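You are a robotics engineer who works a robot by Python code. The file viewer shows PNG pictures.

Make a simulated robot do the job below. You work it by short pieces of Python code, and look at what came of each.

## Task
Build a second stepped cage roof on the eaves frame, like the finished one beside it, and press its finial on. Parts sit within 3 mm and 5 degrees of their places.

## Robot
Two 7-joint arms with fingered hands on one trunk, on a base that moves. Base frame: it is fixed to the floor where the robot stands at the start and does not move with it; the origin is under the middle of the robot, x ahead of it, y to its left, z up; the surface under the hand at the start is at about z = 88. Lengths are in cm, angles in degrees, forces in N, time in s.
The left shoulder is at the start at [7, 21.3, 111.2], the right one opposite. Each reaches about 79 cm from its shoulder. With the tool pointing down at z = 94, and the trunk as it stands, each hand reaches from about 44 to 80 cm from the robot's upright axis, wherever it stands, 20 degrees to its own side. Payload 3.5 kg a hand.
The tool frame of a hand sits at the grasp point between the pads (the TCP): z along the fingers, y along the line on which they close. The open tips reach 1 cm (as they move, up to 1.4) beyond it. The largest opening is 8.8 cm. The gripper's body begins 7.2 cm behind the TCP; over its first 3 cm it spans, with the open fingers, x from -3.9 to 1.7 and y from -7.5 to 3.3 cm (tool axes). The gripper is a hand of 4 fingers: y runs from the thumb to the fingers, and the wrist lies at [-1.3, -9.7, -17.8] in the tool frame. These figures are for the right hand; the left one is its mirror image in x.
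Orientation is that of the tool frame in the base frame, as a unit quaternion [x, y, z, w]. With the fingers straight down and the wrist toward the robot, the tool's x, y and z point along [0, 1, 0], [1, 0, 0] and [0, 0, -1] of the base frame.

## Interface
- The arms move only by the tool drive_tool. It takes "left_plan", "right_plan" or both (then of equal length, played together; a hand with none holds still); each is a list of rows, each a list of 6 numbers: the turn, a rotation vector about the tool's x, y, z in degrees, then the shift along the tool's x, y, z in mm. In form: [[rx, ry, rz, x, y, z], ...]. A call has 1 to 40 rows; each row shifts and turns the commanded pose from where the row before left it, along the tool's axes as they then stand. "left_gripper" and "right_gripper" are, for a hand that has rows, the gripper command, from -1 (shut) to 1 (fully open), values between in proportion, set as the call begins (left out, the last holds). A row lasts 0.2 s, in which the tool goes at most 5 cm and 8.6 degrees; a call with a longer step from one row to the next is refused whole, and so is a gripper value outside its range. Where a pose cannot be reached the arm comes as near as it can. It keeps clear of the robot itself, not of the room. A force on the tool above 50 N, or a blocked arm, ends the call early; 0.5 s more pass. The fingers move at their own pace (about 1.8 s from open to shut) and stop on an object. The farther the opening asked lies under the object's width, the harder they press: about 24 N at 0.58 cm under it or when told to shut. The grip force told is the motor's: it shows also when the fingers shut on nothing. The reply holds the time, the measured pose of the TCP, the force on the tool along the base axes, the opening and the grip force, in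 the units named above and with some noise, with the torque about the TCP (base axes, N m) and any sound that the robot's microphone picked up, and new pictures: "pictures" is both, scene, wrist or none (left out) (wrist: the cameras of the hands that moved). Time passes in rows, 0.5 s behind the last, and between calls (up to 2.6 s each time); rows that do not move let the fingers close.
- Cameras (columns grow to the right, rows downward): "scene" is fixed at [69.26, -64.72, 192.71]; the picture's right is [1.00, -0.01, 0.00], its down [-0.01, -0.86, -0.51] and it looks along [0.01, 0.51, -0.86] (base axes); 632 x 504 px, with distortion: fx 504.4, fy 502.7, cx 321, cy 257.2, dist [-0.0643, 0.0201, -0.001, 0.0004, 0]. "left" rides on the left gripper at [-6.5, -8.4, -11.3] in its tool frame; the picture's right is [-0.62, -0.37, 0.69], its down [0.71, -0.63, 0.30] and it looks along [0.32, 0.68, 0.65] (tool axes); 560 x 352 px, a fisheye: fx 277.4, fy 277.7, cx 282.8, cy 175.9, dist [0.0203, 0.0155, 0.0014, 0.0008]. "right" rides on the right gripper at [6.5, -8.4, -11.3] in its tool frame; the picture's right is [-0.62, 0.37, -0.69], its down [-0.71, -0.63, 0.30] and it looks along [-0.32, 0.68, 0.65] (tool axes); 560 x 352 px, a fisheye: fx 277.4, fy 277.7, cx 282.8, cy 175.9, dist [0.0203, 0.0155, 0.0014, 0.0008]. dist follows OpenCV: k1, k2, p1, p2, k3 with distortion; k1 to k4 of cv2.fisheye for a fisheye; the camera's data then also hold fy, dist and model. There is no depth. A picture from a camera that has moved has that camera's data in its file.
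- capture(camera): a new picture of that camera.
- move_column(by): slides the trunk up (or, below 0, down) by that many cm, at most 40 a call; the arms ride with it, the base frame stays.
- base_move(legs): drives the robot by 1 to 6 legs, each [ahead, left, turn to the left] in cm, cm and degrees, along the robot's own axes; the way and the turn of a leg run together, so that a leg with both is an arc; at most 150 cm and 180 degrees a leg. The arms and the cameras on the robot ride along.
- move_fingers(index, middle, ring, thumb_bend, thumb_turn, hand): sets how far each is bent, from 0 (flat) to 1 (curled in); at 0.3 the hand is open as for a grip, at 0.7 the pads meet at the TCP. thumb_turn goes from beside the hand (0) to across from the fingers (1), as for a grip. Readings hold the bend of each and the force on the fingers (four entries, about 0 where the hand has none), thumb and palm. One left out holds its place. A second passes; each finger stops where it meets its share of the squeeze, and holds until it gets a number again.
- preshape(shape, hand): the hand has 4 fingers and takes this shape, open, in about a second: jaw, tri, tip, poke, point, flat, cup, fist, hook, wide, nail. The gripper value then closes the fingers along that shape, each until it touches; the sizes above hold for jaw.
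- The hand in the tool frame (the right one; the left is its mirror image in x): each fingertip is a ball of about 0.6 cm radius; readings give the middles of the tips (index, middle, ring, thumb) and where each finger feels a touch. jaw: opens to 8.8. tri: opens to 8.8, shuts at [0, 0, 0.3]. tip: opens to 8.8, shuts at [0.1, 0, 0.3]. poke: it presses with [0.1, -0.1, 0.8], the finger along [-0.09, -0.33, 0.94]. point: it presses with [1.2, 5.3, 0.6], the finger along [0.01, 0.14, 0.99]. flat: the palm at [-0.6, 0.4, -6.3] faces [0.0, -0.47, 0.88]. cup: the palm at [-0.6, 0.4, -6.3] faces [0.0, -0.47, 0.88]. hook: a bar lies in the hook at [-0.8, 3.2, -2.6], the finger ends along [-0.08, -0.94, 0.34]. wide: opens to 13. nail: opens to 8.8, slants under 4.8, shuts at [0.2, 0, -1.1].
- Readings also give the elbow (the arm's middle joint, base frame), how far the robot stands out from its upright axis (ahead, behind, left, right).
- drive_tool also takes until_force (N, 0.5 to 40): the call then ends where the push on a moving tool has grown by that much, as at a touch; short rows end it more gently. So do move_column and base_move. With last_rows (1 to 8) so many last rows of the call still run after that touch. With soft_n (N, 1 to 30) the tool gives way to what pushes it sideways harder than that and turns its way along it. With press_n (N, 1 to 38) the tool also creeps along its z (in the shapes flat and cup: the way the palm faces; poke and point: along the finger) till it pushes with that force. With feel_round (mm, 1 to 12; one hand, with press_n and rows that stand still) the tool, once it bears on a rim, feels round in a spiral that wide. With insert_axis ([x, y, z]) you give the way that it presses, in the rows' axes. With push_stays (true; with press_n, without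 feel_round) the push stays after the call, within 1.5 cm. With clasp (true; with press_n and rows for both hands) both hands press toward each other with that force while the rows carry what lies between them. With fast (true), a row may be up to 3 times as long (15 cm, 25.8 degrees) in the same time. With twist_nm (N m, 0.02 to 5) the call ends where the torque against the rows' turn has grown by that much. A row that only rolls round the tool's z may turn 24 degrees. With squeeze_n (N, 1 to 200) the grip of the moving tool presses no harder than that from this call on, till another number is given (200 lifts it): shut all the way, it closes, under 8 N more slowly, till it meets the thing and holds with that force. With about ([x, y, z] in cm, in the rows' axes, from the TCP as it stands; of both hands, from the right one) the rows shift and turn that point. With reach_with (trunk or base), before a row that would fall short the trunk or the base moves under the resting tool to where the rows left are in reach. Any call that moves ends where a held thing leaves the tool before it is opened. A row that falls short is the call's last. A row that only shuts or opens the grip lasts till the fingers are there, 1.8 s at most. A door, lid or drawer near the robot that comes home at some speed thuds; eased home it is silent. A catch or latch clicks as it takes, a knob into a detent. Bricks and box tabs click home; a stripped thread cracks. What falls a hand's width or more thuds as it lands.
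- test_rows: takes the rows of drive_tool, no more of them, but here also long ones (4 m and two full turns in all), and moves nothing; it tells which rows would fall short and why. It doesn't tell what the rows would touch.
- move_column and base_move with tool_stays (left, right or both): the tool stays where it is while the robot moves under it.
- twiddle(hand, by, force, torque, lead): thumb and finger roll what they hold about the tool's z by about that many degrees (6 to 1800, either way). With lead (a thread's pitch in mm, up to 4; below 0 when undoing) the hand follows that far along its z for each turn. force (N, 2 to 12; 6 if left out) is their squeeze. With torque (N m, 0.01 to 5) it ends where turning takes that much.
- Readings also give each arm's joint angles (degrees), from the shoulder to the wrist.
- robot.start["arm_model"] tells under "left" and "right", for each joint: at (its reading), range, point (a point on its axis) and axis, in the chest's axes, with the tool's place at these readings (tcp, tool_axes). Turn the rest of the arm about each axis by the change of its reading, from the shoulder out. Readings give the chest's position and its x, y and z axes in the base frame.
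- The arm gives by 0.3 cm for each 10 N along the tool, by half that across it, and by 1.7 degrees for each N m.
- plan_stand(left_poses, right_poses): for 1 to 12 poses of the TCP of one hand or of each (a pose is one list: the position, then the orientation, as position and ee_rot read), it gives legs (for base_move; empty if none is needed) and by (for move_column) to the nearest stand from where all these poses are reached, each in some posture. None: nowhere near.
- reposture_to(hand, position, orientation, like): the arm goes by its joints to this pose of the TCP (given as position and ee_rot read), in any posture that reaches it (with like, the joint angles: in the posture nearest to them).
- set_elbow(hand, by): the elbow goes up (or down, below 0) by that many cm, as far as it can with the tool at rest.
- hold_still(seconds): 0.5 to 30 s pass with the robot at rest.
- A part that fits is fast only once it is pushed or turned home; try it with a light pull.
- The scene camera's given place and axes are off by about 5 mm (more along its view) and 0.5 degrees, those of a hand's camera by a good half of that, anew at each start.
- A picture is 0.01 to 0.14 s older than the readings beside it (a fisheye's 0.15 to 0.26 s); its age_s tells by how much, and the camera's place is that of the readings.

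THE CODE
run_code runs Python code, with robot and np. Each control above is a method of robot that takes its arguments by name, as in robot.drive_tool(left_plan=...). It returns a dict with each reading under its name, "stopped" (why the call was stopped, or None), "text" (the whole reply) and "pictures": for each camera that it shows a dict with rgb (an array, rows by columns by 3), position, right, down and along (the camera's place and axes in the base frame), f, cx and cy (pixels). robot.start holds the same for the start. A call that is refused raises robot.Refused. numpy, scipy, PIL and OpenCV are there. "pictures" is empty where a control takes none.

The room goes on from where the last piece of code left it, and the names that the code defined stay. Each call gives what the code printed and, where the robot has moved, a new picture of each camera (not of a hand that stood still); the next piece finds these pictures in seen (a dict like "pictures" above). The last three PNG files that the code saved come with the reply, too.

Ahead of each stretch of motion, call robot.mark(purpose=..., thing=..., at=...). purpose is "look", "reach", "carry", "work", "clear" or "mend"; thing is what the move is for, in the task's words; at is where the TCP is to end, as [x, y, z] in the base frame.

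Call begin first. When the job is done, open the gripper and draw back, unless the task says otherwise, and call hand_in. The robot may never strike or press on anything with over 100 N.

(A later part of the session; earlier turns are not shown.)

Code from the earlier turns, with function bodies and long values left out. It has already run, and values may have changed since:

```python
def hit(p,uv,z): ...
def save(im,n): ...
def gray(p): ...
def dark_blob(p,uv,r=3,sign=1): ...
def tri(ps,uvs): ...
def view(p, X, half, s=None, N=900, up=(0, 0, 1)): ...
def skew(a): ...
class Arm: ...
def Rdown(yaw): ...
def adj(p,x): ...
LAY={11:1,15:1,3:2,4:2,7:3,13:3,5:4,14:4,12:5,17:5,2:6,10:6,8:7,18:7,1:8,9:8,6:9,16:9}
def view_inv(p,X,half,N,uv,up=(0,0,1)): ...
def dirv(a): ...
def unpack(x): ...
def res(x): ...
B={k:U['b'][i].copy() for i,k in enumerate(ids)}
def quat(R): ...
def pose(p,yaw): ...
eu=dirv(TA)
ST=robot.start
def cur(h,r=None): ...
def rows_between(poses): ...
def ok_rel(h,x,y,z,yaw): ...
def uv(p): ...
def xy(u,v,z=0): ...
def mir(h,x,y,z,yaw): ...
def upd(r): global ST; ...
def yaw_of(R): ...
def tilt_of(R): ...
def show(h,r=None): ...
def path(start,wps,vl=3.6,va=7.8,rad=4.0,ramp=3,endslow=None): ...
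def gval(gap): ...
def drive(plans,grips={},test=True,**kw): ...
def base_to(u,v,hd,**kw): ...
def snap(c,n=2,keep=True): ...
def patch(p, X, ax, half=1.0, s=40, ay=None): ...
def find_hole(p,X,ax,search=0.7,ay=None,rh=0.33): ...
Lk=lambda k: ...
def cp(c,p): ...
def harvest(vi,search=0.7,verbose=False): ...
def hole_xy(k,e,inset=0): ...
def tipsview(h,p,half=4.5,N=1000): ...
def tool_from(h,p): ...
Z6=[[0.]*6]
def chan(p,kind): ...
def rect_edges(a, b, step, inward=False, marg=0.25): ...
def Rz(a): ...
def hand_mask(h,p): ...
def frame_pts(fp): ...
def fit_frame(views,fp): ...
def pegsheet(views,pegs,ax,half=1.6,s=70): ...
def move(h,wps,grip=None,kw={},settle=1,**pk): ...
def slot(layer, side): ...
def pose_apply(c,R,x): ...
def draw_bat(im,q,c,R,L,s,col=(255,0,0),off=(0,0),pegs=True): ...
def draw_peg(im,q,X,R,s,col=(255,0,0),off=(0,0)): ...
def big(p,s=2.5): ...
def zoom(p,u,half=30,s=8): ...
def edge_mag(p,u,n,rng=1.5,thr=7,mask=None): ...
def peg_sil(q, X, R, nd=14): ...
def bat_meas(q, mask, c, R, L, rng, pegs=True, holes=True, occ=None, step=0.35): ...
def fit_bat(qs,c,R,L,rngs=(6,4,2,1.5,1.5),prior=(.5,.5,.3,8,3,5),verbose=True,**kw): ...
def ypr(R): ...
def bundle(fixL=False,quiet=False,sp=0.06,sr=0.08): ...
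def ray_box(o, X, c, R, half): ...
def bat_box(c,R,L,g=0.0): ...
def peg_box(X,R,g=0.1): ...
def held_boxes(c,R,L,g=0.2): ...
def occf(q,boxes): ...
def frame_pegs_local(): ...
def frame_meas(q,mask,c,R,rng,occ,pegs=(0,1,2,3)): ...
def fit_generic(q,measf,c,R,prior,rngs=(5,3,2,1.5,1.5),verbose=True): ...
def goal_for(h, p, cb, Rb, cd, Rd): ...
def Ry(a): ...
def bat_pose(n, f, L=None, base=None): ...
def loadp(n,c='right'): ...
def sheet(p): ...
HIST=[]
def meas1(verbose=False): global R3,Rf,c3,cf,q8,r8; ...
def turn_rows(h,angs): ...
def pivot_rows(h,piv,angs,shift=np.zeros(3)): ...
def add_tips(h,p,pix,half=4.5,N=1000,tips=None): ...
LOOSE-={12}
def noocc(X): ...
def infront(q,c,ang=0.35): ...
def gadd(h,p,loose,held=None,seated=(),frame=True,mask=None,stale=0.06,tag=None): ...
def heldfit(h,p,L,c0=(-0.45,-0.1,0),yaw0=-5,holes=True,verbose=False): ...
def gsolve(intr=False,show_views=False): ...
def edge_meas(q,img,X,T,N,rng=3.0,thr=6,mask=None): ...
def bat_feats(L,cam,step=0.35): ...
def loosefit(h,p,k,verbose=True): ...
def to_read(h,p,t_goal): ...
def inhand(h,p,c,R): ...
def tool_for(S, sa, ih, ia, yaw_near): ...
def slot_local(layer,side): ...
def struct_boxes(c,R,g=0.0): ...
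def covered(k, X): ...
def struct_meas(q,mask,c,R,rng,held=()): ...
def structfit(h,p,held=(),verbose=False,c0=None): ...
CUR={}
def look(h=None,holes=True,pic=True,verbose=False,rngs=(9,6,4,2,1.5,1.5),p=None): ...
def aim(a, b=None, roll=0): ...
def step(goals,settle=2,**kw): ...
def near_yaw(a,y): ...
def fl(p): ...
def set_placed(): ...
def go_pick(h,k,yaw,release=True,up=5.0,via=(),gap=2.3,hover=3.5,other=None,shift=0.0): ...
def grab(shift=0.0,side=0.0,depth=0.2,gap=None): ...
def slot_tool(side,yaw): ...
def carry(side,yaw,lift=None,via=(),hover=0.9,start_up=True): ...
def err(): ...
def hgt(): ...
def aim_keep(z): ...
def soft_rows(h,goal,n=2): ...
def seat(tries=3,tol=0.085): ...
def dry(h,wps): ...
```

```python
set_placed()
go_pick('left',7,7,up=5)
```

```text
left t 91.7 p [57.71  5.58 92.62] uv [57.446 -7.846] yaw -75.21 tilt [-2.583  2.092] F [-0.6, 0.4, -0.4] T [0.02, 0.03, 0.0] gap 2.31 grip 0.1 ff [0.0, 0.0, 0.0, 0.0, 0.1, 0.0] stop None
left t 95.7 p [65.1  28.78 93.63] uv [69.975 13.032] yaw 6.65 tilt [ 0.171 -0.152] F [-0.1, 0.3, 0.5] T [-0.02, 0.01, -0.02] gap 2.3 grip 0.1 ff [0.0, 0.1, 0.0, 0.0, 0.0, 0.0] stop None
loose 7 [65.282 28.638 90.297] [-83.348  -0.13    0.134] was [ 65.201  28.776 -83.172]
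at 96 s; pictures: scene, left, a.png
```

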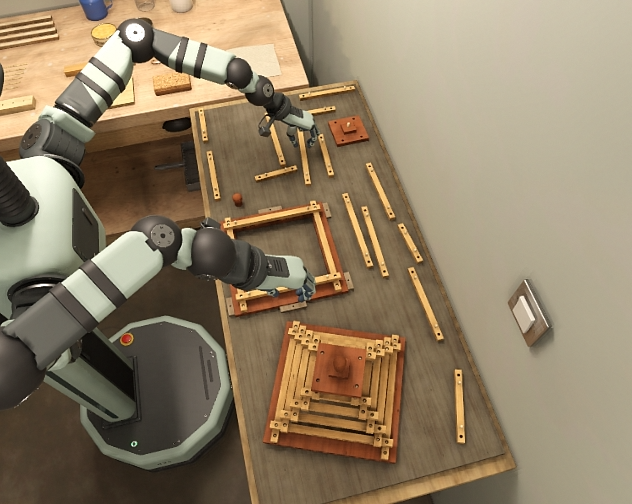

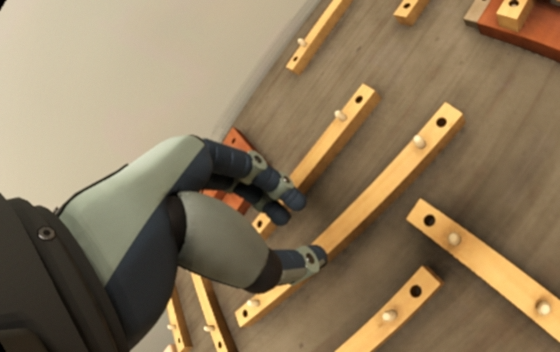

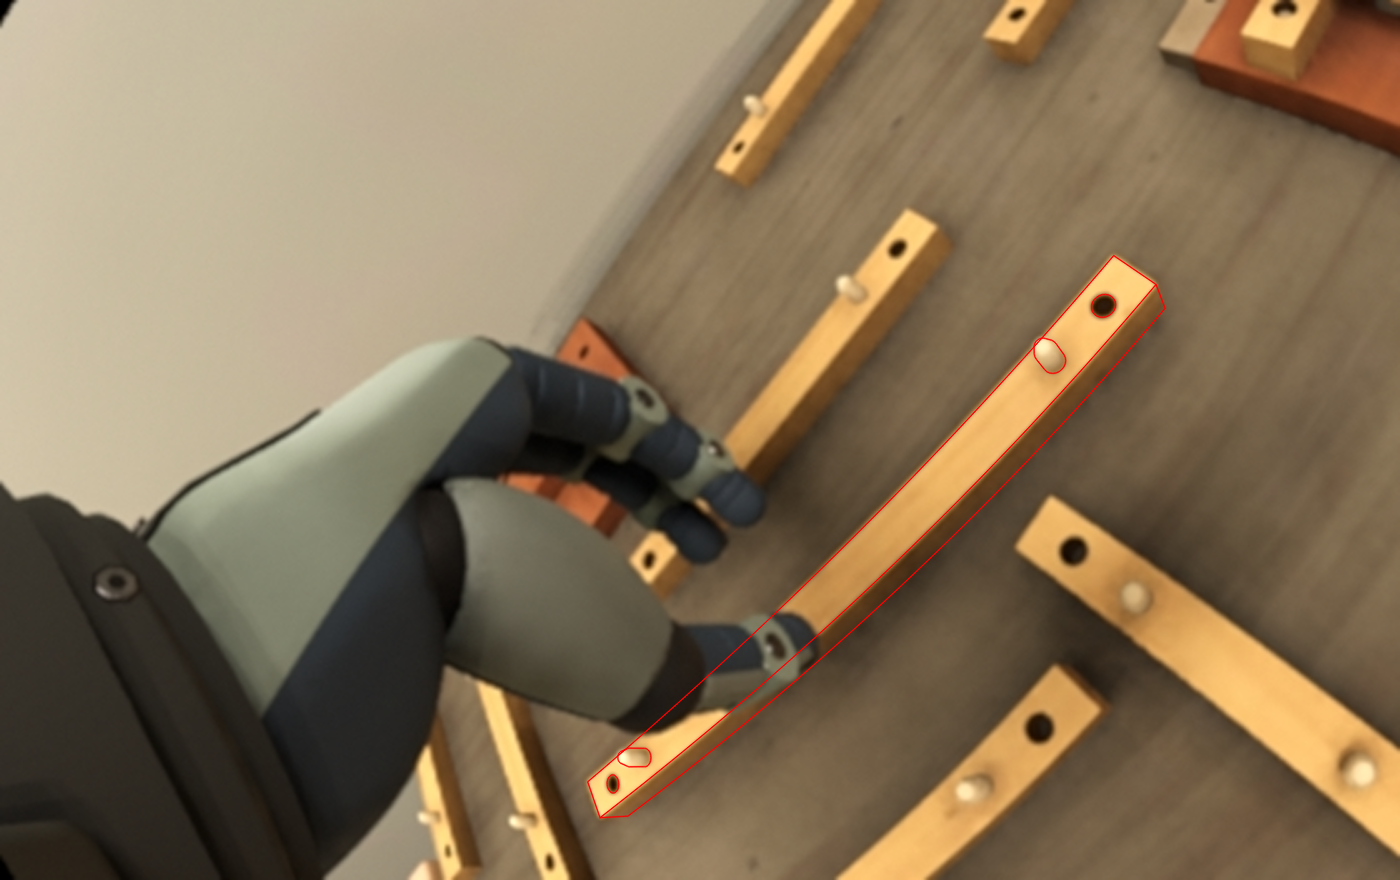

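```python
if grab(depth=0.1,shift=0.15): carry(-1,13,lift=8.5)
```

```text
left t 97.7 p [65.12 29.01 90.24] uv [70.047 13.251] yaw 6.89 tilt [-0.01   0.162] F [1.6, -0.1, 1.2] T [0.01, -0.01, 0.0] gap 2.3 grip 0.1 ff [0.0, 0.1, 0.0, 0.1, 1.0, 0.0] stop None
left t 99.6 p [65.08 28.97 90.25] uv [69.999 13.221] yaw 6.89 tilt [-0.01   0.162] F [-0.3, 0.4, 2.1] T [-0.02, 0.0, 0.01] gap 0.8 grip 9.6 ff [5.5, 4.5, 0.1, 0.0, 12.1, 0.1] stop None
  in hand [-0.149 -0.024 -0.018] [-2.59   0.269 -0.702] [[-0.8, 0.98, 0.26], [0.77, 1.15, 0.31], [2.17, -0.64, -5.24], [-0.01, -1.16, 0.34]]
left t 104.4 p [51.25 -5.42 95.62] uv [ 48.629 -17.065] yaw 15.44 tilt [0.62  0.248] F [-0.6, -0.7, 0.4] T [0.0, 0.0, 0.04] gap 0.8 grip 9.5 ff [6.8, 4.3, 0.0, 0.1, 11.1, 0.0] stop None
  in hand [-0.126 -0.064 -0.044] [-2.591  0.543  0.101] | ends(along,across,height) + [-0.072 -0.147  0.849] - [-0.072 -0.145  0.924] roll 0.6 | roof off [-0.028  0.059  0.096]
at 104 s; pictures: scene, left, a.png
```

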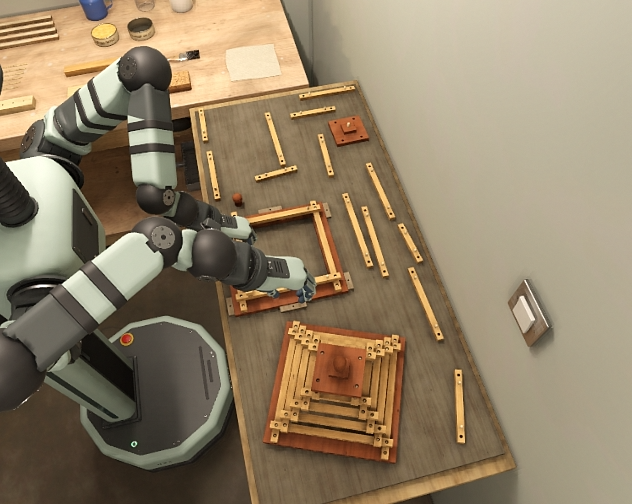

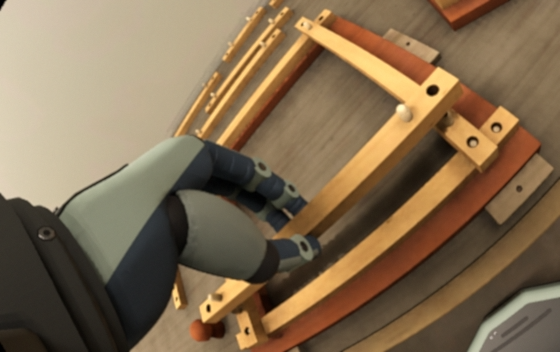

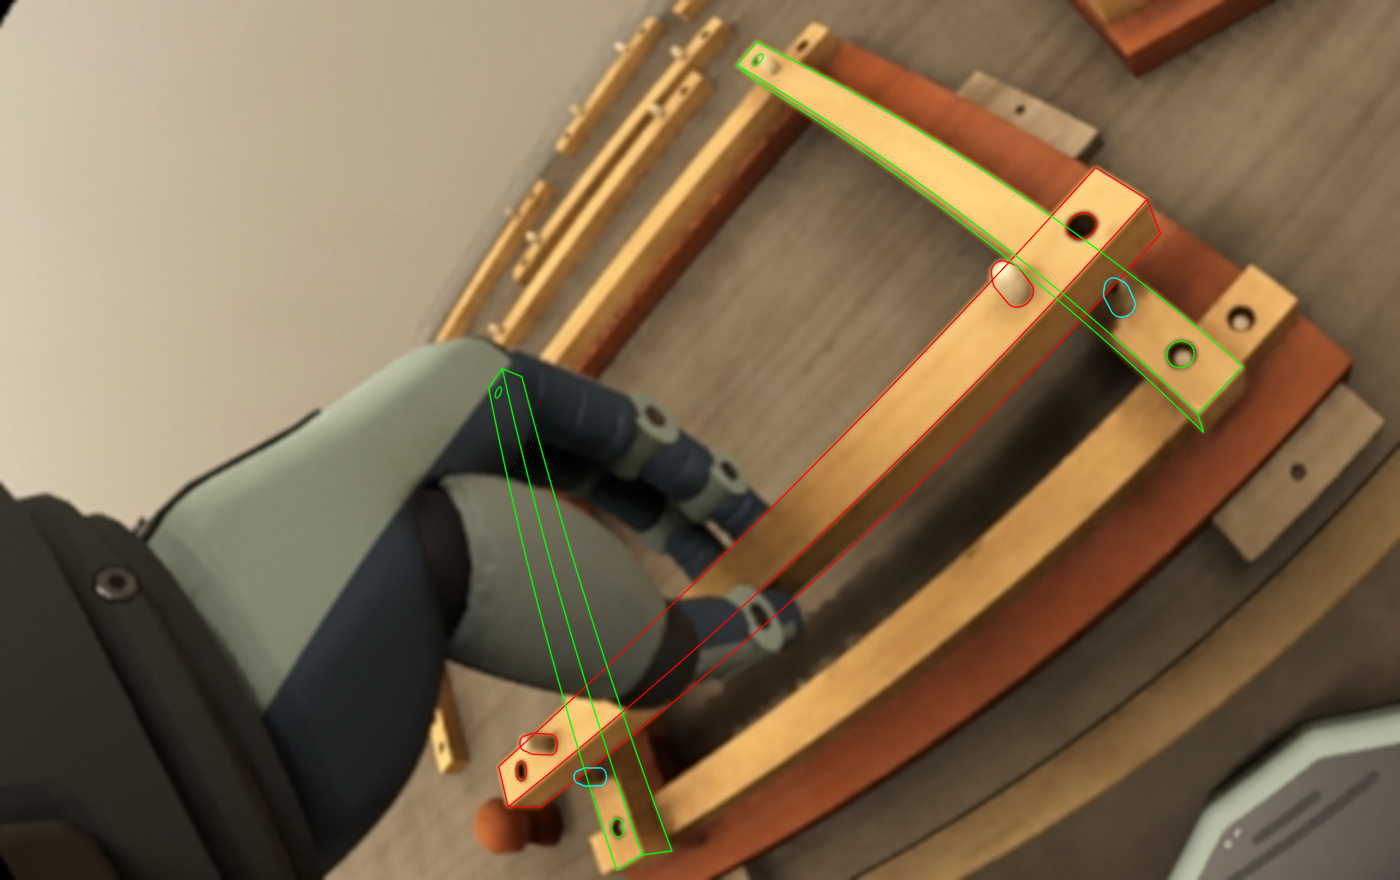

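```python
if seat():
    set_placed(); go_pick('left',13,13,up=5,gap=2.2)
    q=cp('left',CUR['lp']); B[14][:2]-=0.25*eu[:2]; c,R=loosefit('left',CUR['lp'],14); print(uv(c),uv(CUR['lc']))
```

```text
left t 105.1 p [51.27 -5.48 94.83] uv [ 48.634 -17.128] yaw 15.44 tilt [0.62  0.248] F [-0.8, 0.3, -0.2] T [-0.03, -0.03, -0.03] gap 0.8 grip 10.2 ff [6.8, 4.3, 0.0, 0.0, 11.0, 0.0] stop None
  in hand [-0.124 -0.066 -0.048] [-2.611  0.555 -0.207] | ends(along,across,height) + [ 0.157 -0.055  0.358] - [ 0.157 -0.051  0.44 ] roll 0.3 | roof off [-0.049 -0.044 -0.002]
left t 105.8 p [51.07 -5.63 94.67] uv [ 48.405 -17.228] yaw 15.37 tilt [0.621 0.247] F [-0.1, -0.5, 0.6] T [0.02, 0.01, -0.01] gap 0.8 grip 10.0 ff [6.7, 4.3, 0.0, 0.0, 11.0, 0.0] stop None
  in hand [-0.13  -0.066 -0.048] [-2.6    0.539 -0.141] | ends(along,across,height) + [0.011 0.048 0.148] - [0.011 0.055 0.236] roll 0.4 | roof off [-0.097 -0.257 -0.109]
left t 107.6 p [51.26 -5.73 93.74] uv [ 48.567 -17.369] yaw 15.44 tilt [0.62  0.248] F [-0.2, 1.0, -0.2] T [0.02, -0.02, 0.0] gap 0.8 grip 10.2 ff [6.8, 4.5, 0.0, 0.1, 11.2, 0.1] stop stopped in row 7 (left hand): the force on the tool changed by as much as was asked; the commanded pose now lies on the row's line, as far along as the tool got
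  in hand [-0.124 -0.097 -0.069] [-2.746  0.497 -0.424] | ends(along,across,height) + [ 0.033 -0.032 -0.942] - [ 0.034  0.046 -0.851] roll 0.1 | roof off [-0.026  0.034  0.12 ]
SEATED
left t 109.1 p [51.18 -5.63 93.81] uv [ 48.512 -17.253] yaw 15.44 tilt [0.62  0.248] F [-0.3, -0.5, 0.2] T [-0.03, 0.01, -0.01] gap 2.38 grip 0.0 ff [0.0, 0.1, 0.1, 0.1, 0.1, 0.0] stop None
left t 112.8 p [78.73  3.7  93.95] uv [ 77.47  -14.511] yaw 13.81 tilt [-0.09   0.071] F [0.2, 0.5, 0.0] T [-0.02, -0.01, -0.01] gap 2.39 grip 0.0 ff [0.0, 0.1, 0.0, 0.0, 0.1, 0.1] stop None
loose 13 [78.557  3.668 90.31 ] [-76.605  -0.123   0.263] was [ 78.552   3.632 -76.496]
   k0:n37 0.04/0.06 k1:n49 0.02/0.04 k2:n13 -0.13/0.15 k3:n5 0.05/0.05 k4:n3 -0.34/0.34 k5:n2 0.08/0.08 k6:n16 0.02/0.20
   x [-0.041 -0.076  0.034  0.101 -0.018 -0.985] sd [0.017 0.027 0.037 0.134 0.131 0.099]
loose 14 [82.6   0.21 90.34] [-78.757  -0.017   0.101] was [ 82.682   0.186 -77.772]
[ 80.433 -18.798] [ 77.294 -14.502]
at 113 s; pictures: scene, left, a.png
```

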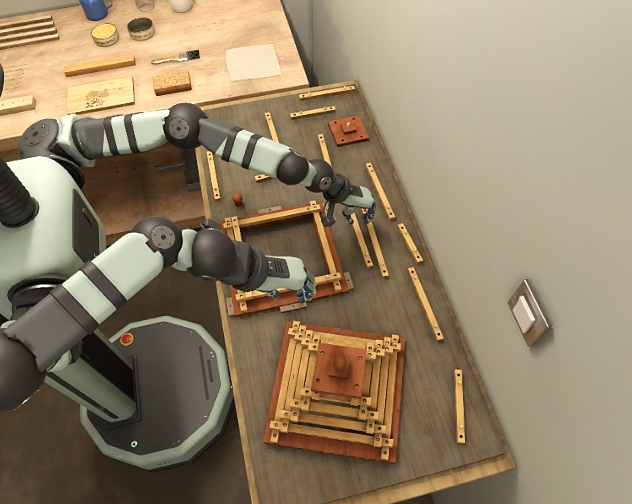

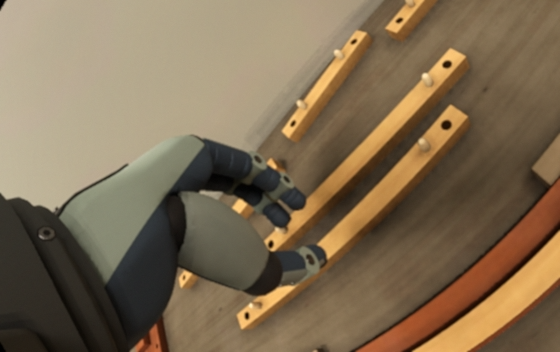

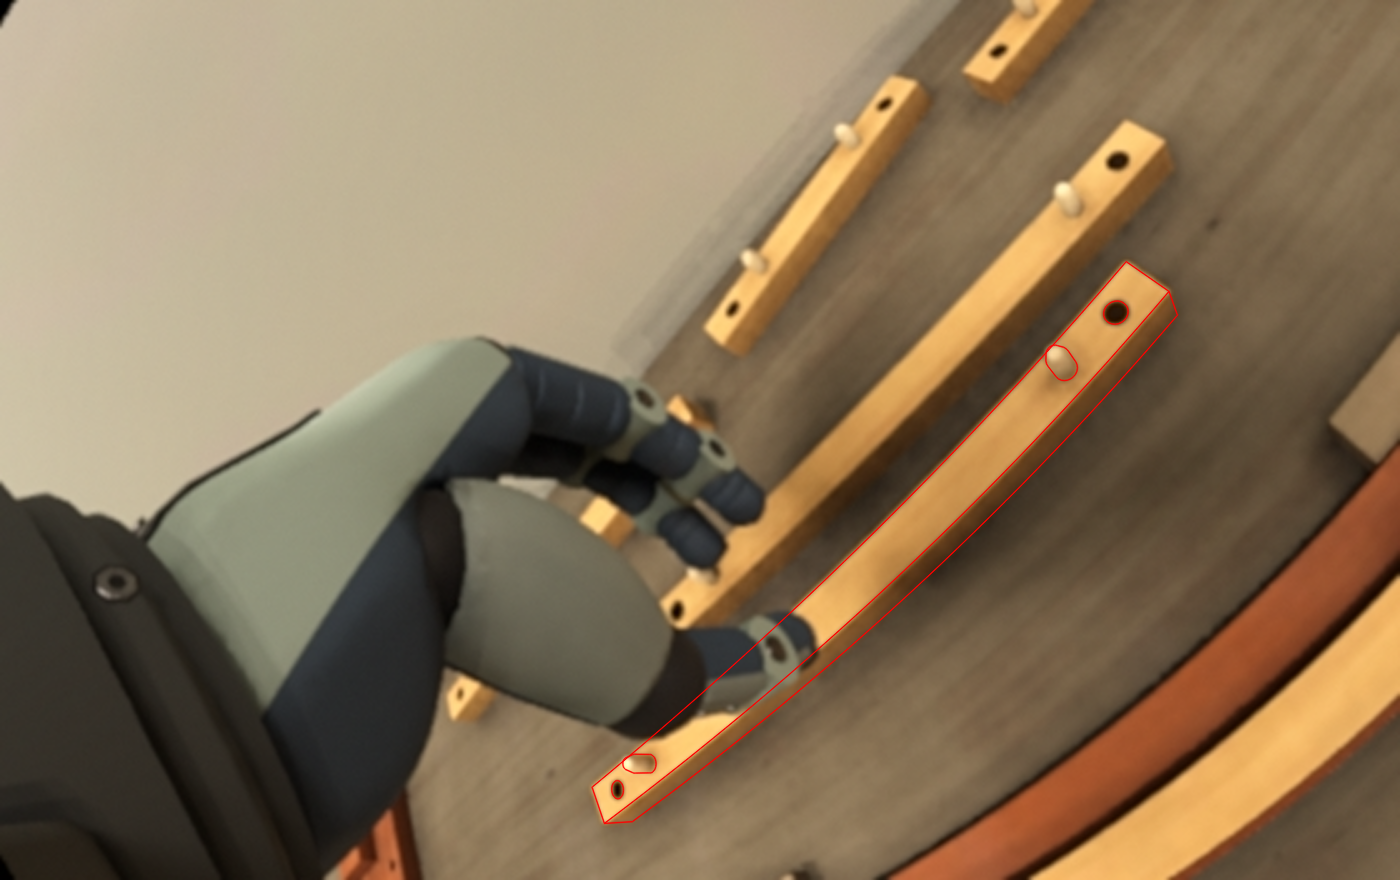

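```python
def close_and_see(shift=0.0,depth=0.1):
    h=CUR['h']; k=CUR['k']
    drive({h:Z6*2},{h:-1},squeeze_n=10,test=False)
    p=snap(h,keep=False); HIST.append(p)
    c,R=heldfit(h,p,Lk(LAY[k]),c0=(-shift,0,-depth+0.1),yaw0=0); CUR['in']=inhand(h,p,c,R); print('  in hand',*CUR['in'],ST[h+'_fingertips'])
    im=big(p); draw_bat(im,cp(h,p),c,R,Lk(LAY[k]),2.5); save(im,'a.png'); LOOSE.discard(k)
    return ST[h+'_grasp_force']>6 and 0.55<ST[h+'_finger_gap']<1.45
def grab_path(pts,shift=0.0):
    h=CUR['h']; yw=CUR['yw']; g=to_read(h,CUR['lp'],CUR['lc']+shift*dirv(yw+90))
    ps=[(g+s*dirv(yw)+[0,0,z],Rdown(yw)) for s,z in pts]
    r=drive({h:rows_between([cur(h)]+ps)},until_force=4)
    if r['stopped'] and cur(h)[0][2]>g[2]+0.2: print('STOPPED HIGH',g,ST.get(h+'_touch')); return False
    return close_and_see(shift)
if grab_path([(-0.15,2.9),(-0.3,1.8),(-0.33,1.0),(-0.35,0.6),(-0.8,0.5),(-1.1,0.25),(-1.2,-0.08)],shift=0.1): carry(1,13,lift=7.5)
```

```text
left t 115.7 p [77.3   3.54 90.21] uv [ 76.041 -14.338] yaw 13.23 tilt [-0.251  0.052] F [-0.1, -0.6, 1.2] T [0.01, -0.02, 0.0] gap 2.4 grip 0.1 ff [1.5, 0.1, 0.0, 0.0, 0.3, 0.0] stop None
left t 116.6 p [77.11  3.5  90.2 ] uv [ 75.847 -14.333] yaw 13.24 tilt [-0.322 -0.037] F [1.3, -0.4, 2.7] T [0.05, -0.03, 0.0] gap 0.93 grip 6.0 ff [2.6, 1.0, 0.0, 0.0, 2.8, 0.0] stop None
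  in hand [-0.142 -0.174  0.004] [-0.314  0.166  0.146] [[-0.84, 0.8, 0.37], [0.74, 0.88, 0.45], [2.08, -0.67, -4.64], [-0.02, -1.47, 0.31]]
at 117 s; pictures: scene, left, a.png
```

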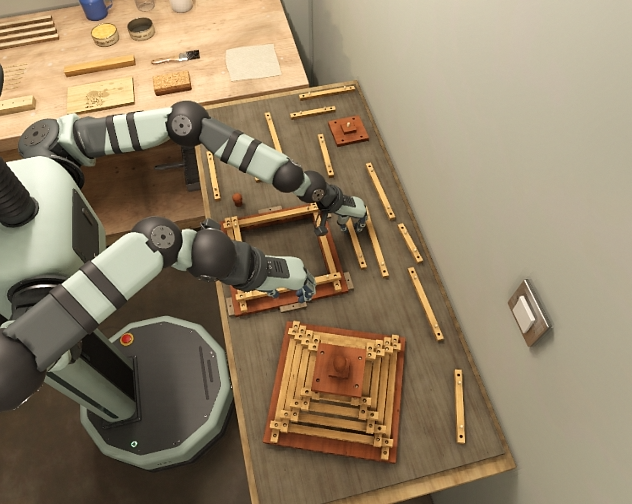

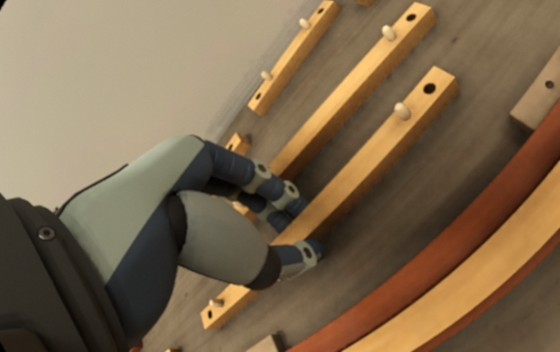

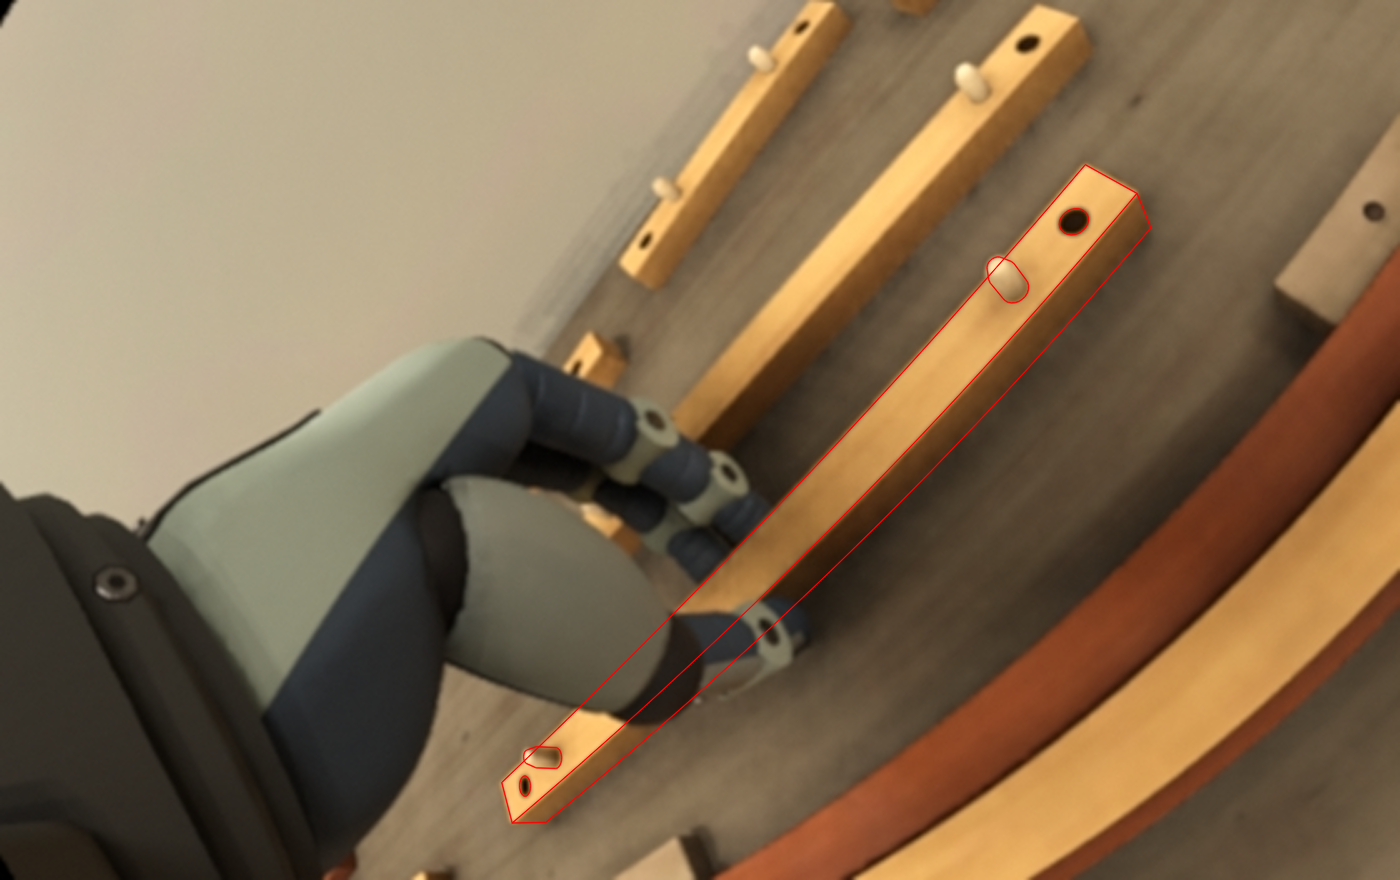

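```python
def close_and_see(shift=0.0,depth=0.1):
    h=CUR['h']; k=CUR['k']
    drive({h:Z6*2},{h:-1},squeeze_n=10,test=False)
    p=snap(h,keep=False); HIST.append(p)
    c,R=heldfit(h,p,Lk(LAY[k]),c0=(-shift,0,-depth+0.1),yaw0=0); CUR['in']=inhand(h,p,c,R); print('  in hand',*CUR['in'],ST[h+'_fingertips'])
    im=big(p); draw_bat(im,cp(h,p),c,R,Lk(LAY[k]),2.5); save(im,'a.png'); LOOSE.discard(k)
    return ST[h+'_grasp_force']>4 and 0.55<ST[h+'_finger_gap']<1.45
def grab(shift=0.1,side=0.0,depth=0.04,gap=None):
    h=CUR['h']; yw=CUR['yw']; c=CUR['lc']; k=CUR['k']
    g=to_read(h,CUR['lp'],c-[0,0,depth]+shift*dirv(yw+90)+side*dirv(yw))
    r=move(h,[(g+[0,0,1.4],Rdown(yw)),(g,Rdown(yw))],grip=gap and gval(gap),vl=1.0,endslow=0.3,ramp=2,rad=0.5,settle=0,kw=dict(until_force=4))
    if r['stopped'] and cur(h)[0][2]>g[2]+0.3: print('STOPPED HIGH',g,ST.get(h+'_touch')); return False
    return close_and_see(shift)
carry(1,13,lift=7.5)
if err()<1 and hgt()>0.3: seat()
```

```text
left t 119.6 p [69.06 -1.44 95.74] uv [ 66.876 -17.289] yaw 12.98 tilt [-0.018  0.161] F [0.4, -0.2, 0.1] T [0.01, 0.03, 0.01] gap 0.84 grip 10.2 ff [4.9, 4.4, 0.0, 0.0, 9.2, 0.0] stop None
  in hand [-0.132 -0.228 -0.027] [ 0.242 -0.179  1.415] | ends(along,across,height) + [0.026 0.103 1.028] - [ 0.027 -0.047  0.925] roll 1.5 | roof off [-0.    -0.097  0.142]
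left t 120.2 p [69.08 -1.47 95.09] uv [ 66.889 -17.322] yaw 12.98 tilt [-0.018  0.161] F [-0.4, -0.1, -0.9] T [0.0, -0.01, 0.0] gap 0.84 grip 9.5 ff [4.9, 4.3, 0.0, 0.0, 9.2, 0.0] stop None
  in hand [-0.139 -0.223 -0.02 ] [ 0.293 -0.242  1.268] | ends(along,across,height) + [-0.04  -0.074  0.601] - [-0.039 -0.225  0.429] roll 1.4 | roof off [-0.032  0.018 -0.122]
left t 120.9 p [68.94 -1.4  94.7 ] uv [ 66.769 -17.222] yaw 12.66 tilt [0.215 0.268] F [0.2, -0.6, -0.5] T [0.02, -0.02, 0.0] gap 0.84 grip 10.2 ff [5.0, 4.3, 0.0, 0.0, 9.2, 0.0] stop None
  in hand [-0.136 -0.23  -0.028] [ 0.264 -0.189  1.431] | ends(along,across,height) + [ 0.012 -0.064  0.202] - [ 0.012 -0.041  0.068] roll 1.6 | roof off [ 0.028 -0.143 -0.138]
left t 122.5 p [68.97 -1.54 93.83] uv [ 66.766 -17.365] yaw 12.59 tilt [0.233 0.107] F [0.3, -0.2, 0.1] T [-0.01, 0.03, 0.0] gap 0.84 grip 9.9 ff [5.2, 4.7, 0.0, 0.0, 9.8, 0.1] stop stopped in row 6 (left hand): the force on the tool changed by as much as was asked; the commanded pose now lies on the row's line, as far along as the tool got
  in hand [-0.121 -0.251 -0.063] [0.052 0.54  1.02 ] | ends(along,across,height) + [ 0.023  0.091 -0.923] - [ 0.024  0.159 -0.791] roll 1.1 | roof off [ 0.156 -0.119  0.013]
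SEATED
at 123 s; pictures: scene, left, a.png
```

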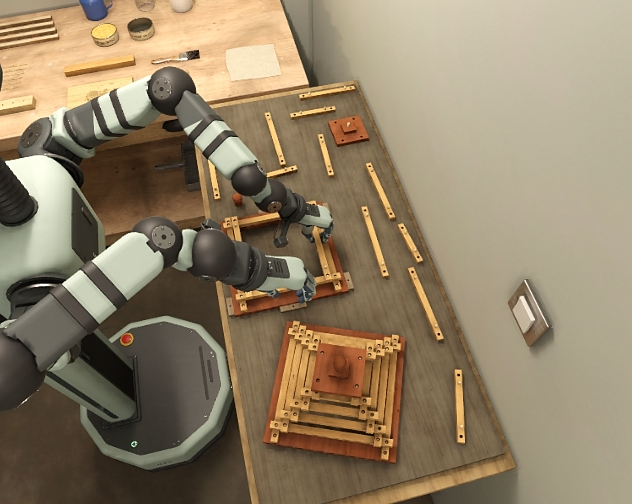

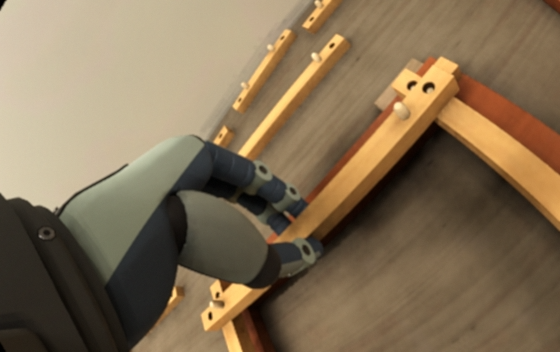

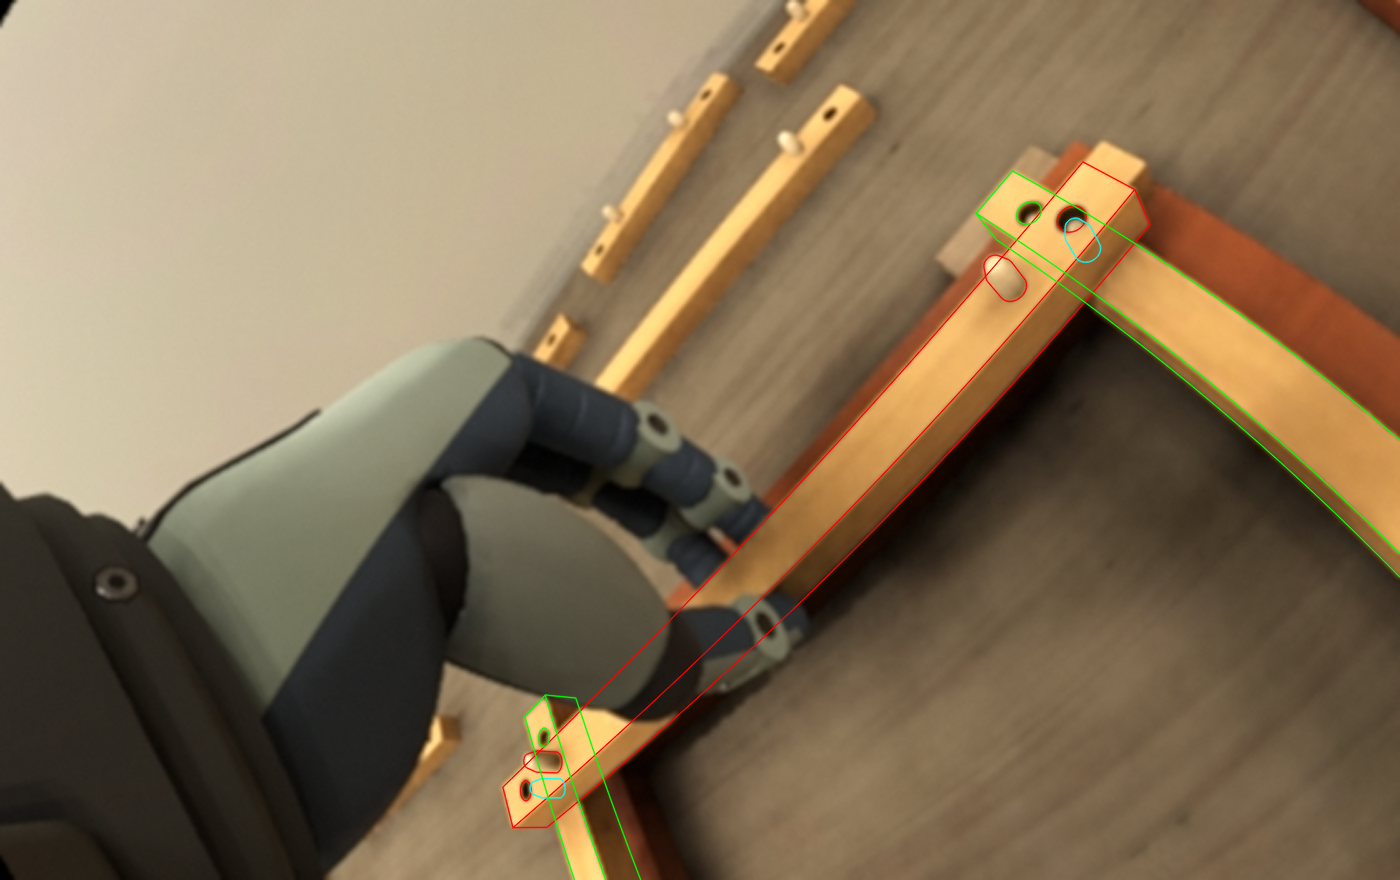

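```python
HR_=0.315
_bat_meas=bat_meas
def bat_meas(q,mask,c,R,L,rng,pegs=True,holes=True,occ=None,step=0.35):
    m=_bat_meas(q,mask,c,R,L,rng,pegs,holes,occ,step)
    if holes or rng>3 or q['model']!='fisheye': return m
    th=np.arange(12)*np.pi/6; n=np.stack([np.cos(th),np.sin(th),0*th],1)
    X=np.r_[n*HR_+[L/2,0,0],n*HR_-[L/2,0,0]]; N=-np.r_[n,n]; T=np.cross([0,0,1.],N)
    ok,u,nn,b=edge_meas(q,chan(q,'lum'),X@R.T+c,T@R.T,N@R.T,min(rng,2),28,mask)
    W=X@R.T+c; d=W-q['position']; D=np.linalg.norm(d,axis=1); ok&=(-d[:,2]/D>0.6)&(D<26)
    if occ is not None: ok&=~occ(W)
    return [np.concatenate(a) for a in zip(m,(X[ok],u[ok],nn[ok],np.full(ok.sum(),0.9),np.full(ok.sum(),8)))]
look(holes=False,verbose=True,pic=False,p=CUR['p'],rngs=(3,2,1.5))
set_placed(); go_pick('left',5,15,up=5)
```

```text
k0:n28 0.03/0.07 k1:n45 0.03/0.08 k2:n36 0.15/0.16 k3:n6 -0.01/0.03 k4:n4 -0.37/0.37 k6:n28 -0.07/0.26 k8:n9 -0.07/0.07
   x [ 0.003  0.     0.    -0.004  0.011 -0.007] sd [0.009 0.01  0.013 0.218 0.099 0.073]
   k0:n20 0.05/0.07 k1:n22 0.08/0.09 k3:n10 0.03/0.18 k7:n27 0.04/0.16 k8:n3 0.54/0.54
   x [ 0.115 -0.151  0.012 -0.024  0.009 -0.017] sd [0.017 0.005 0.011 0.045 0.057 0.044]
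  in hand [-0.119 -0.251 -0.063] [0.045 0.551 1.016] | ends(along,across,height) + [ 0.026  0.08  -0.926] - [ 0.027  0.151 -0.788] roll 1.1 | roof off [ 0.146 -0.121  0.012]
left t 124.0 p [68.98 -1.54 93.81] uv [ 66.776 -17.368] yaw 12.59 tilt [0.233 0.107] F [0.4, -0.6, 0.3] T [0.0, 0.03, 0.0] gap 2.28 grip 0.0 ff [0.0, 0.1, 0.1, 0.0, 0.0, 0.0] stop None
left t 128.5 p [57.04 34.48 93.95] uv [63.442 20.433] yaw 14.95 tilt [0.161 0.021] F [-0.1, 0.9, -0.1] T [0.01, -0.01, -0.02] gap 2.28 grip 0.1 ff [0.1, 0.1, 0.0, 0.0, 0.0, 0.0] stop None
loose 5 [57.24  34.23  90.342] [-75.298  -0.14    0.148] was [ 57.211  34.349 -75.152]
at 129 s; pictures: scene, left, a.png
```

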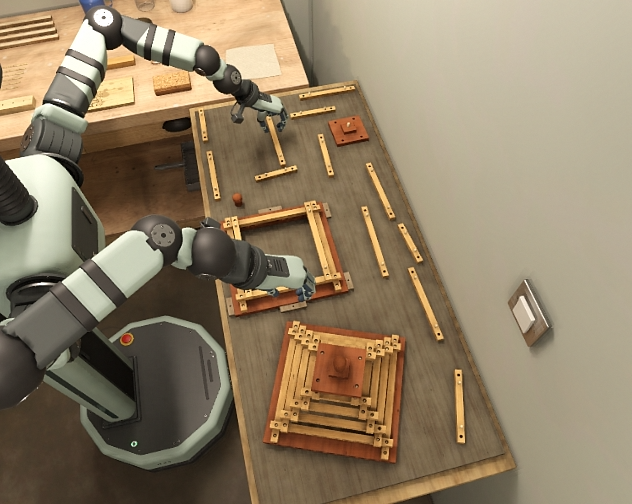

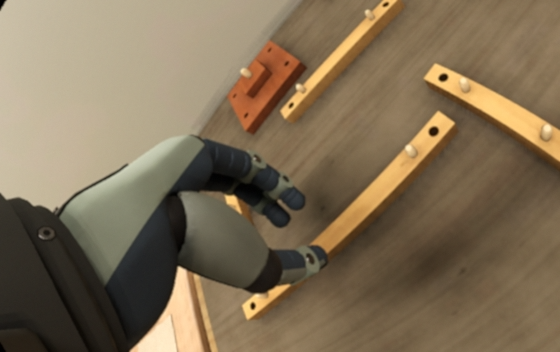

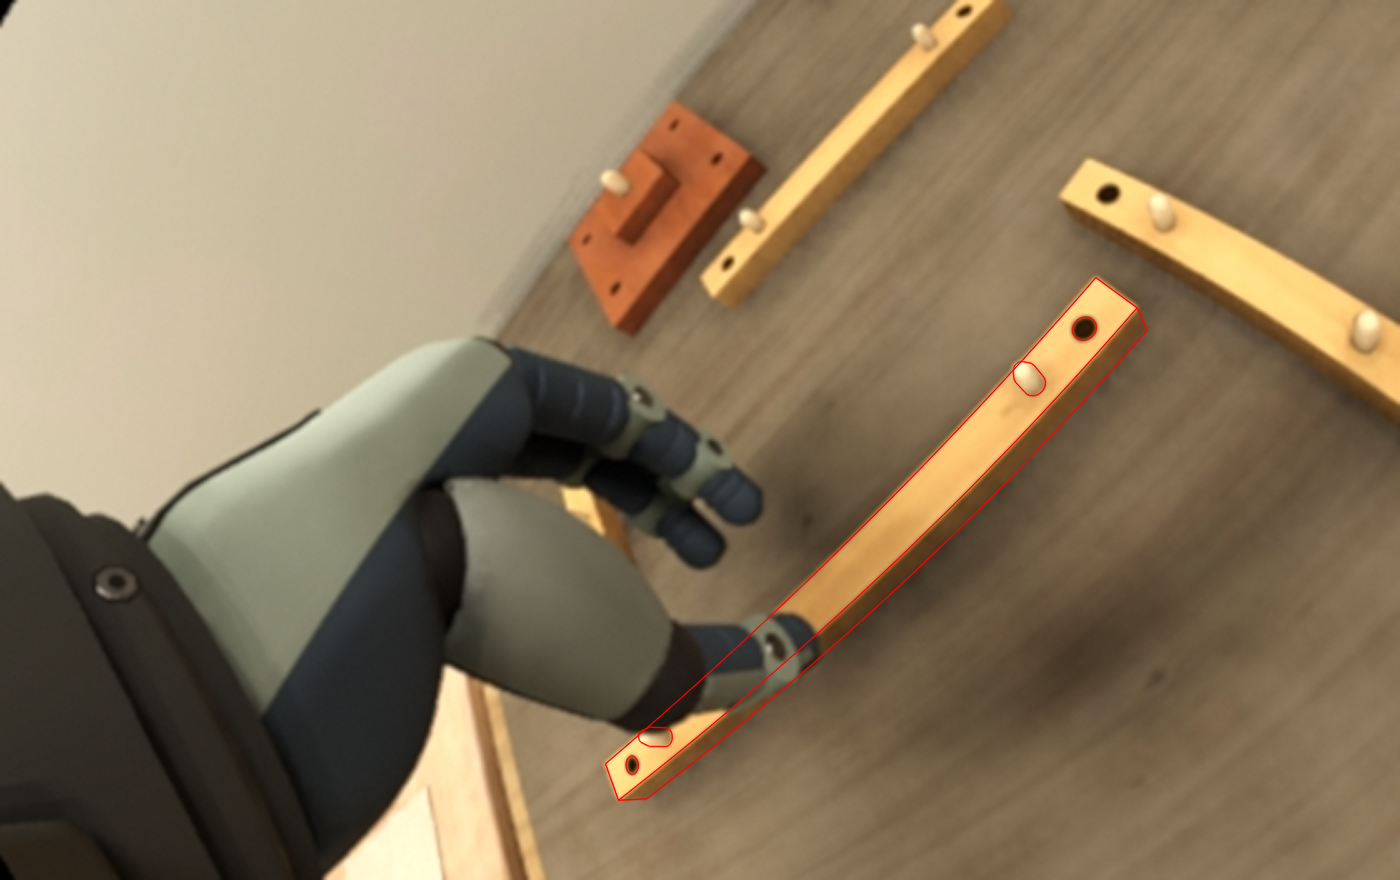

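```python
if grab():
    carry(-1,-77,lift=10.5)
    look(p=CUR['p'],verbose=True,pic=False,rngs=(3,2,1.5))
```

```text
left t 130.3 p [57.25 34.2  90.23] uv [63.582 20.112] yaw 14.47 tilt [-0.231 -0.111] F [0.1, 0.4, 1.5] T [-0.02, 0.08, 0.03] gap 2.28 grip 0.1 ff [0.1, 0.1, 0.0, 0.0, 1.3, 0.0] stop None
left t 131.6 p [57.22 34.18 90.2 ] uv [63.548 20.1  ] yaw 14.47 tilt [-0.231 -0.111] F [0.6, 0.0, 1.9] T [-0.02, 0.0, 0.02] gap 1.04 grip 10.0 ff [3.4, 5.3, 0.0, 0.0, 9.4, 0.1] stop None
  in hand [ 0.067 -0.049 -0.004] [-0.002 -0.02   0.085] [[-0.73, 1.13, 0.3], [0.7, 0.95, 0.25], [2.13, -0.61, -4.86], [0.07, -1.18, 0.2]]
left t 137.2 p [ 61.92 -11.56  96.84] uv [ 57.6   -25.495] yaw -76.67 tilt [0.101 0.127] F [-0.1, -0.4, 0.6] T [0.0, 0.01, 0.03] gap 0.9 grip 10.1 ff [3.7, 5.1, 0.0, 0.1, 8.6, 0.1] stop None
  in hand [ 0.148 -0.008 -0.047] [0.468 1.028 1.757] | ends(along,across,height) + [0.268 0.238 0.728] - [ 0.273 -0.03   1.032] roll 1.7 | roof off [-0.022 -0.085  0.042]
   k0:n24 0.03/0.07 k1:n39 0.00/0.06 k2:n32 0.15/0.17 k3:n10 -0.02/0.03 k4:n5 0.09/0.13 k5:n4 0.00/0.02 k6:n27 -0.05/0.17
   x [ 0.     0.     0.001  0.009  0.005 -0.004] sd [0.006 0.009 0.012 0.243 0.095 0.075]
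   k0:n39 -0.07/0.10 k1:n31 -0.12/0.12 k3:n5 0.10/0.10 k6:n7 0.02/0.04 k7:n21 -0.14/0.20
   x [-0.04  -0.078  0.042 -0.005 -0.113  0.028] sd [0.004 0.014 0.01  0.058 0.037 0.038]
  in hand [ 0.148 -0.009 -0.047] [0.465 1.033 1.766] | ends(along,across,height) + [0.268 0.238 0.728] - [ 0.273 -0.028  1.033] roll 1.7 | roof off [-0.022 -0.085  0.042]
at 137 s; pictures: scene, left, a.png
```

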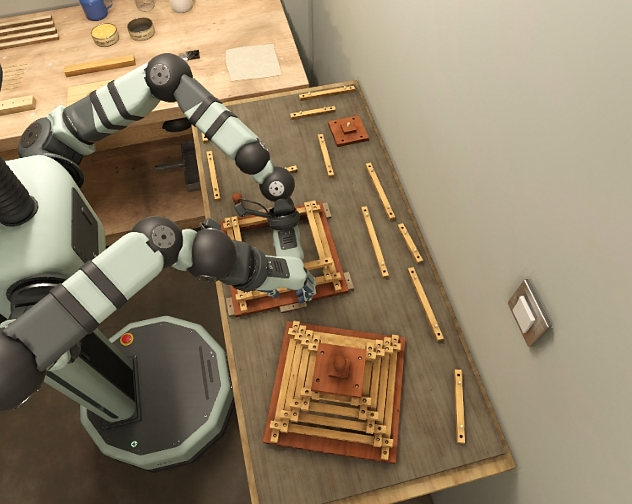

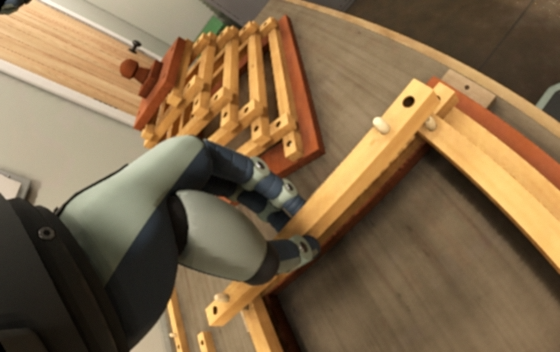

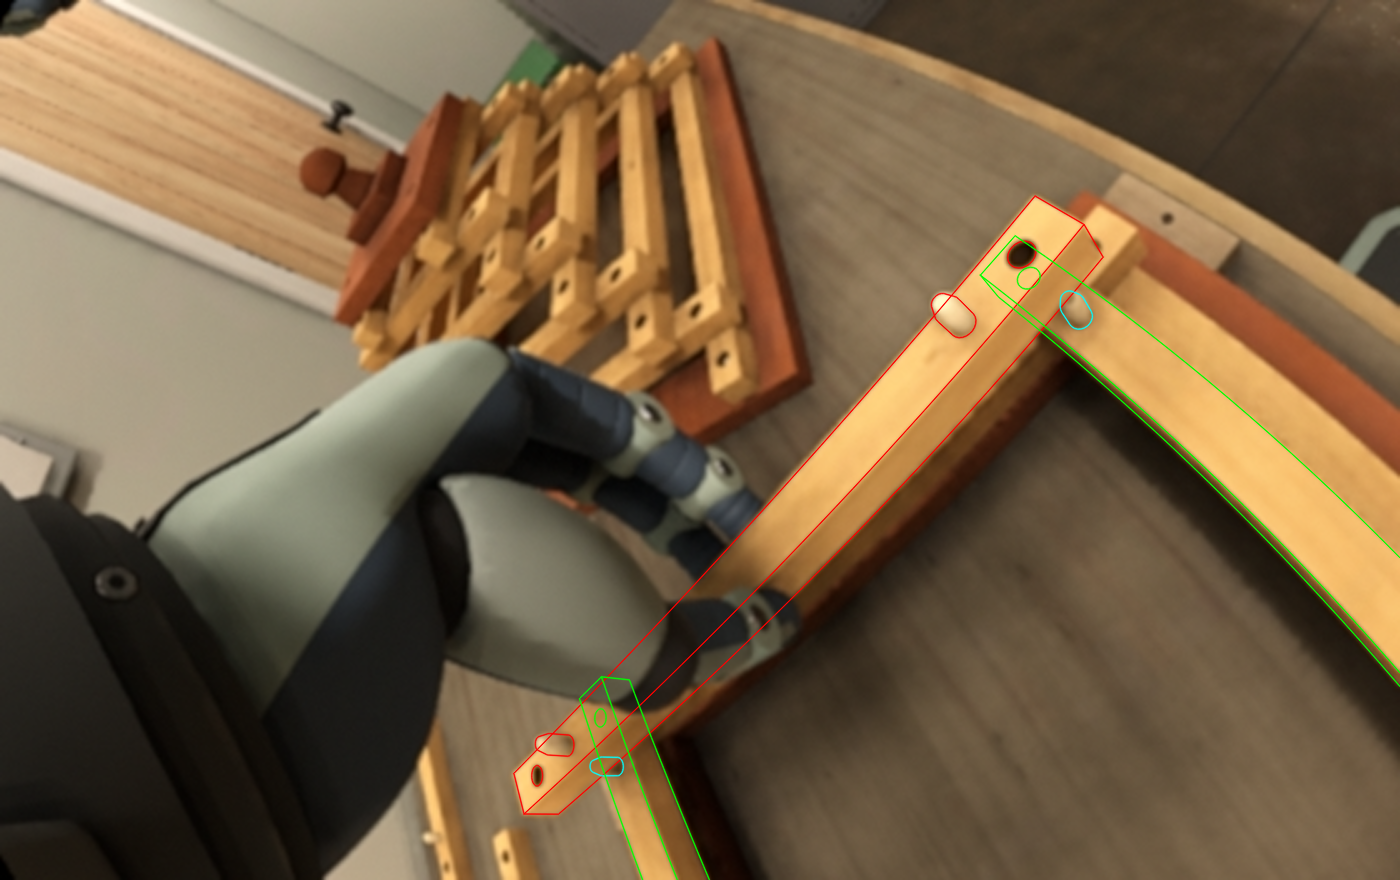

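```python
PA=dict(CUR); seat()
```

```text
left t 137.9 p [ 61.78 -11.7   96.22] uv [ 57.431 -25.599] yaw -77.60 tilt [0.052 0.582] F [-0.2, 0.8, -0.3] T [-0.03, 0.01, -0.01] gap 0.9 grip 10.3 ff [3.5, 5.1, 0.1, 0.0, 8.7, 0.0] stop None
  in hand [ 0.145 -0.004 -0.038] [0.508 0.995 1.928] | ends(along,across,height) + [0.022 0.111 0.282] - [0.023 0.051 0.488] roll 1.9 | roof off [ 0.011 -0.148  0.014]
left t 139.8 p [ 61.8  -11.62  94.98] uv [ 57.469 -25.525] yaw -78.07 tilt [0.168 0.593] F [0.2, -0.5, 0.3] T [0.02, -0.02, -0.01] gap 0.89 grip 9.4 ff [4.0, 5.4, 0.0, 0.0, 8.9, 0.1] stop stopped in row 7 (left hand): the force on the tool changed by as much as was asked; the commanded pose now lies on the row's line, as far along as the tool got
  in hand [ 0.144 -0.022 -0.05 ] [0.605 0.779 1.117] | ends(along,across,height) + [ 0.044  0.041 -0.91 ] - [ 0.045  0.14  -0.805] roll 1.0 | roof off [ 0.058 -0.197  0.085]
SEATED
at 140 s; pictures: scene, left, a.png
```

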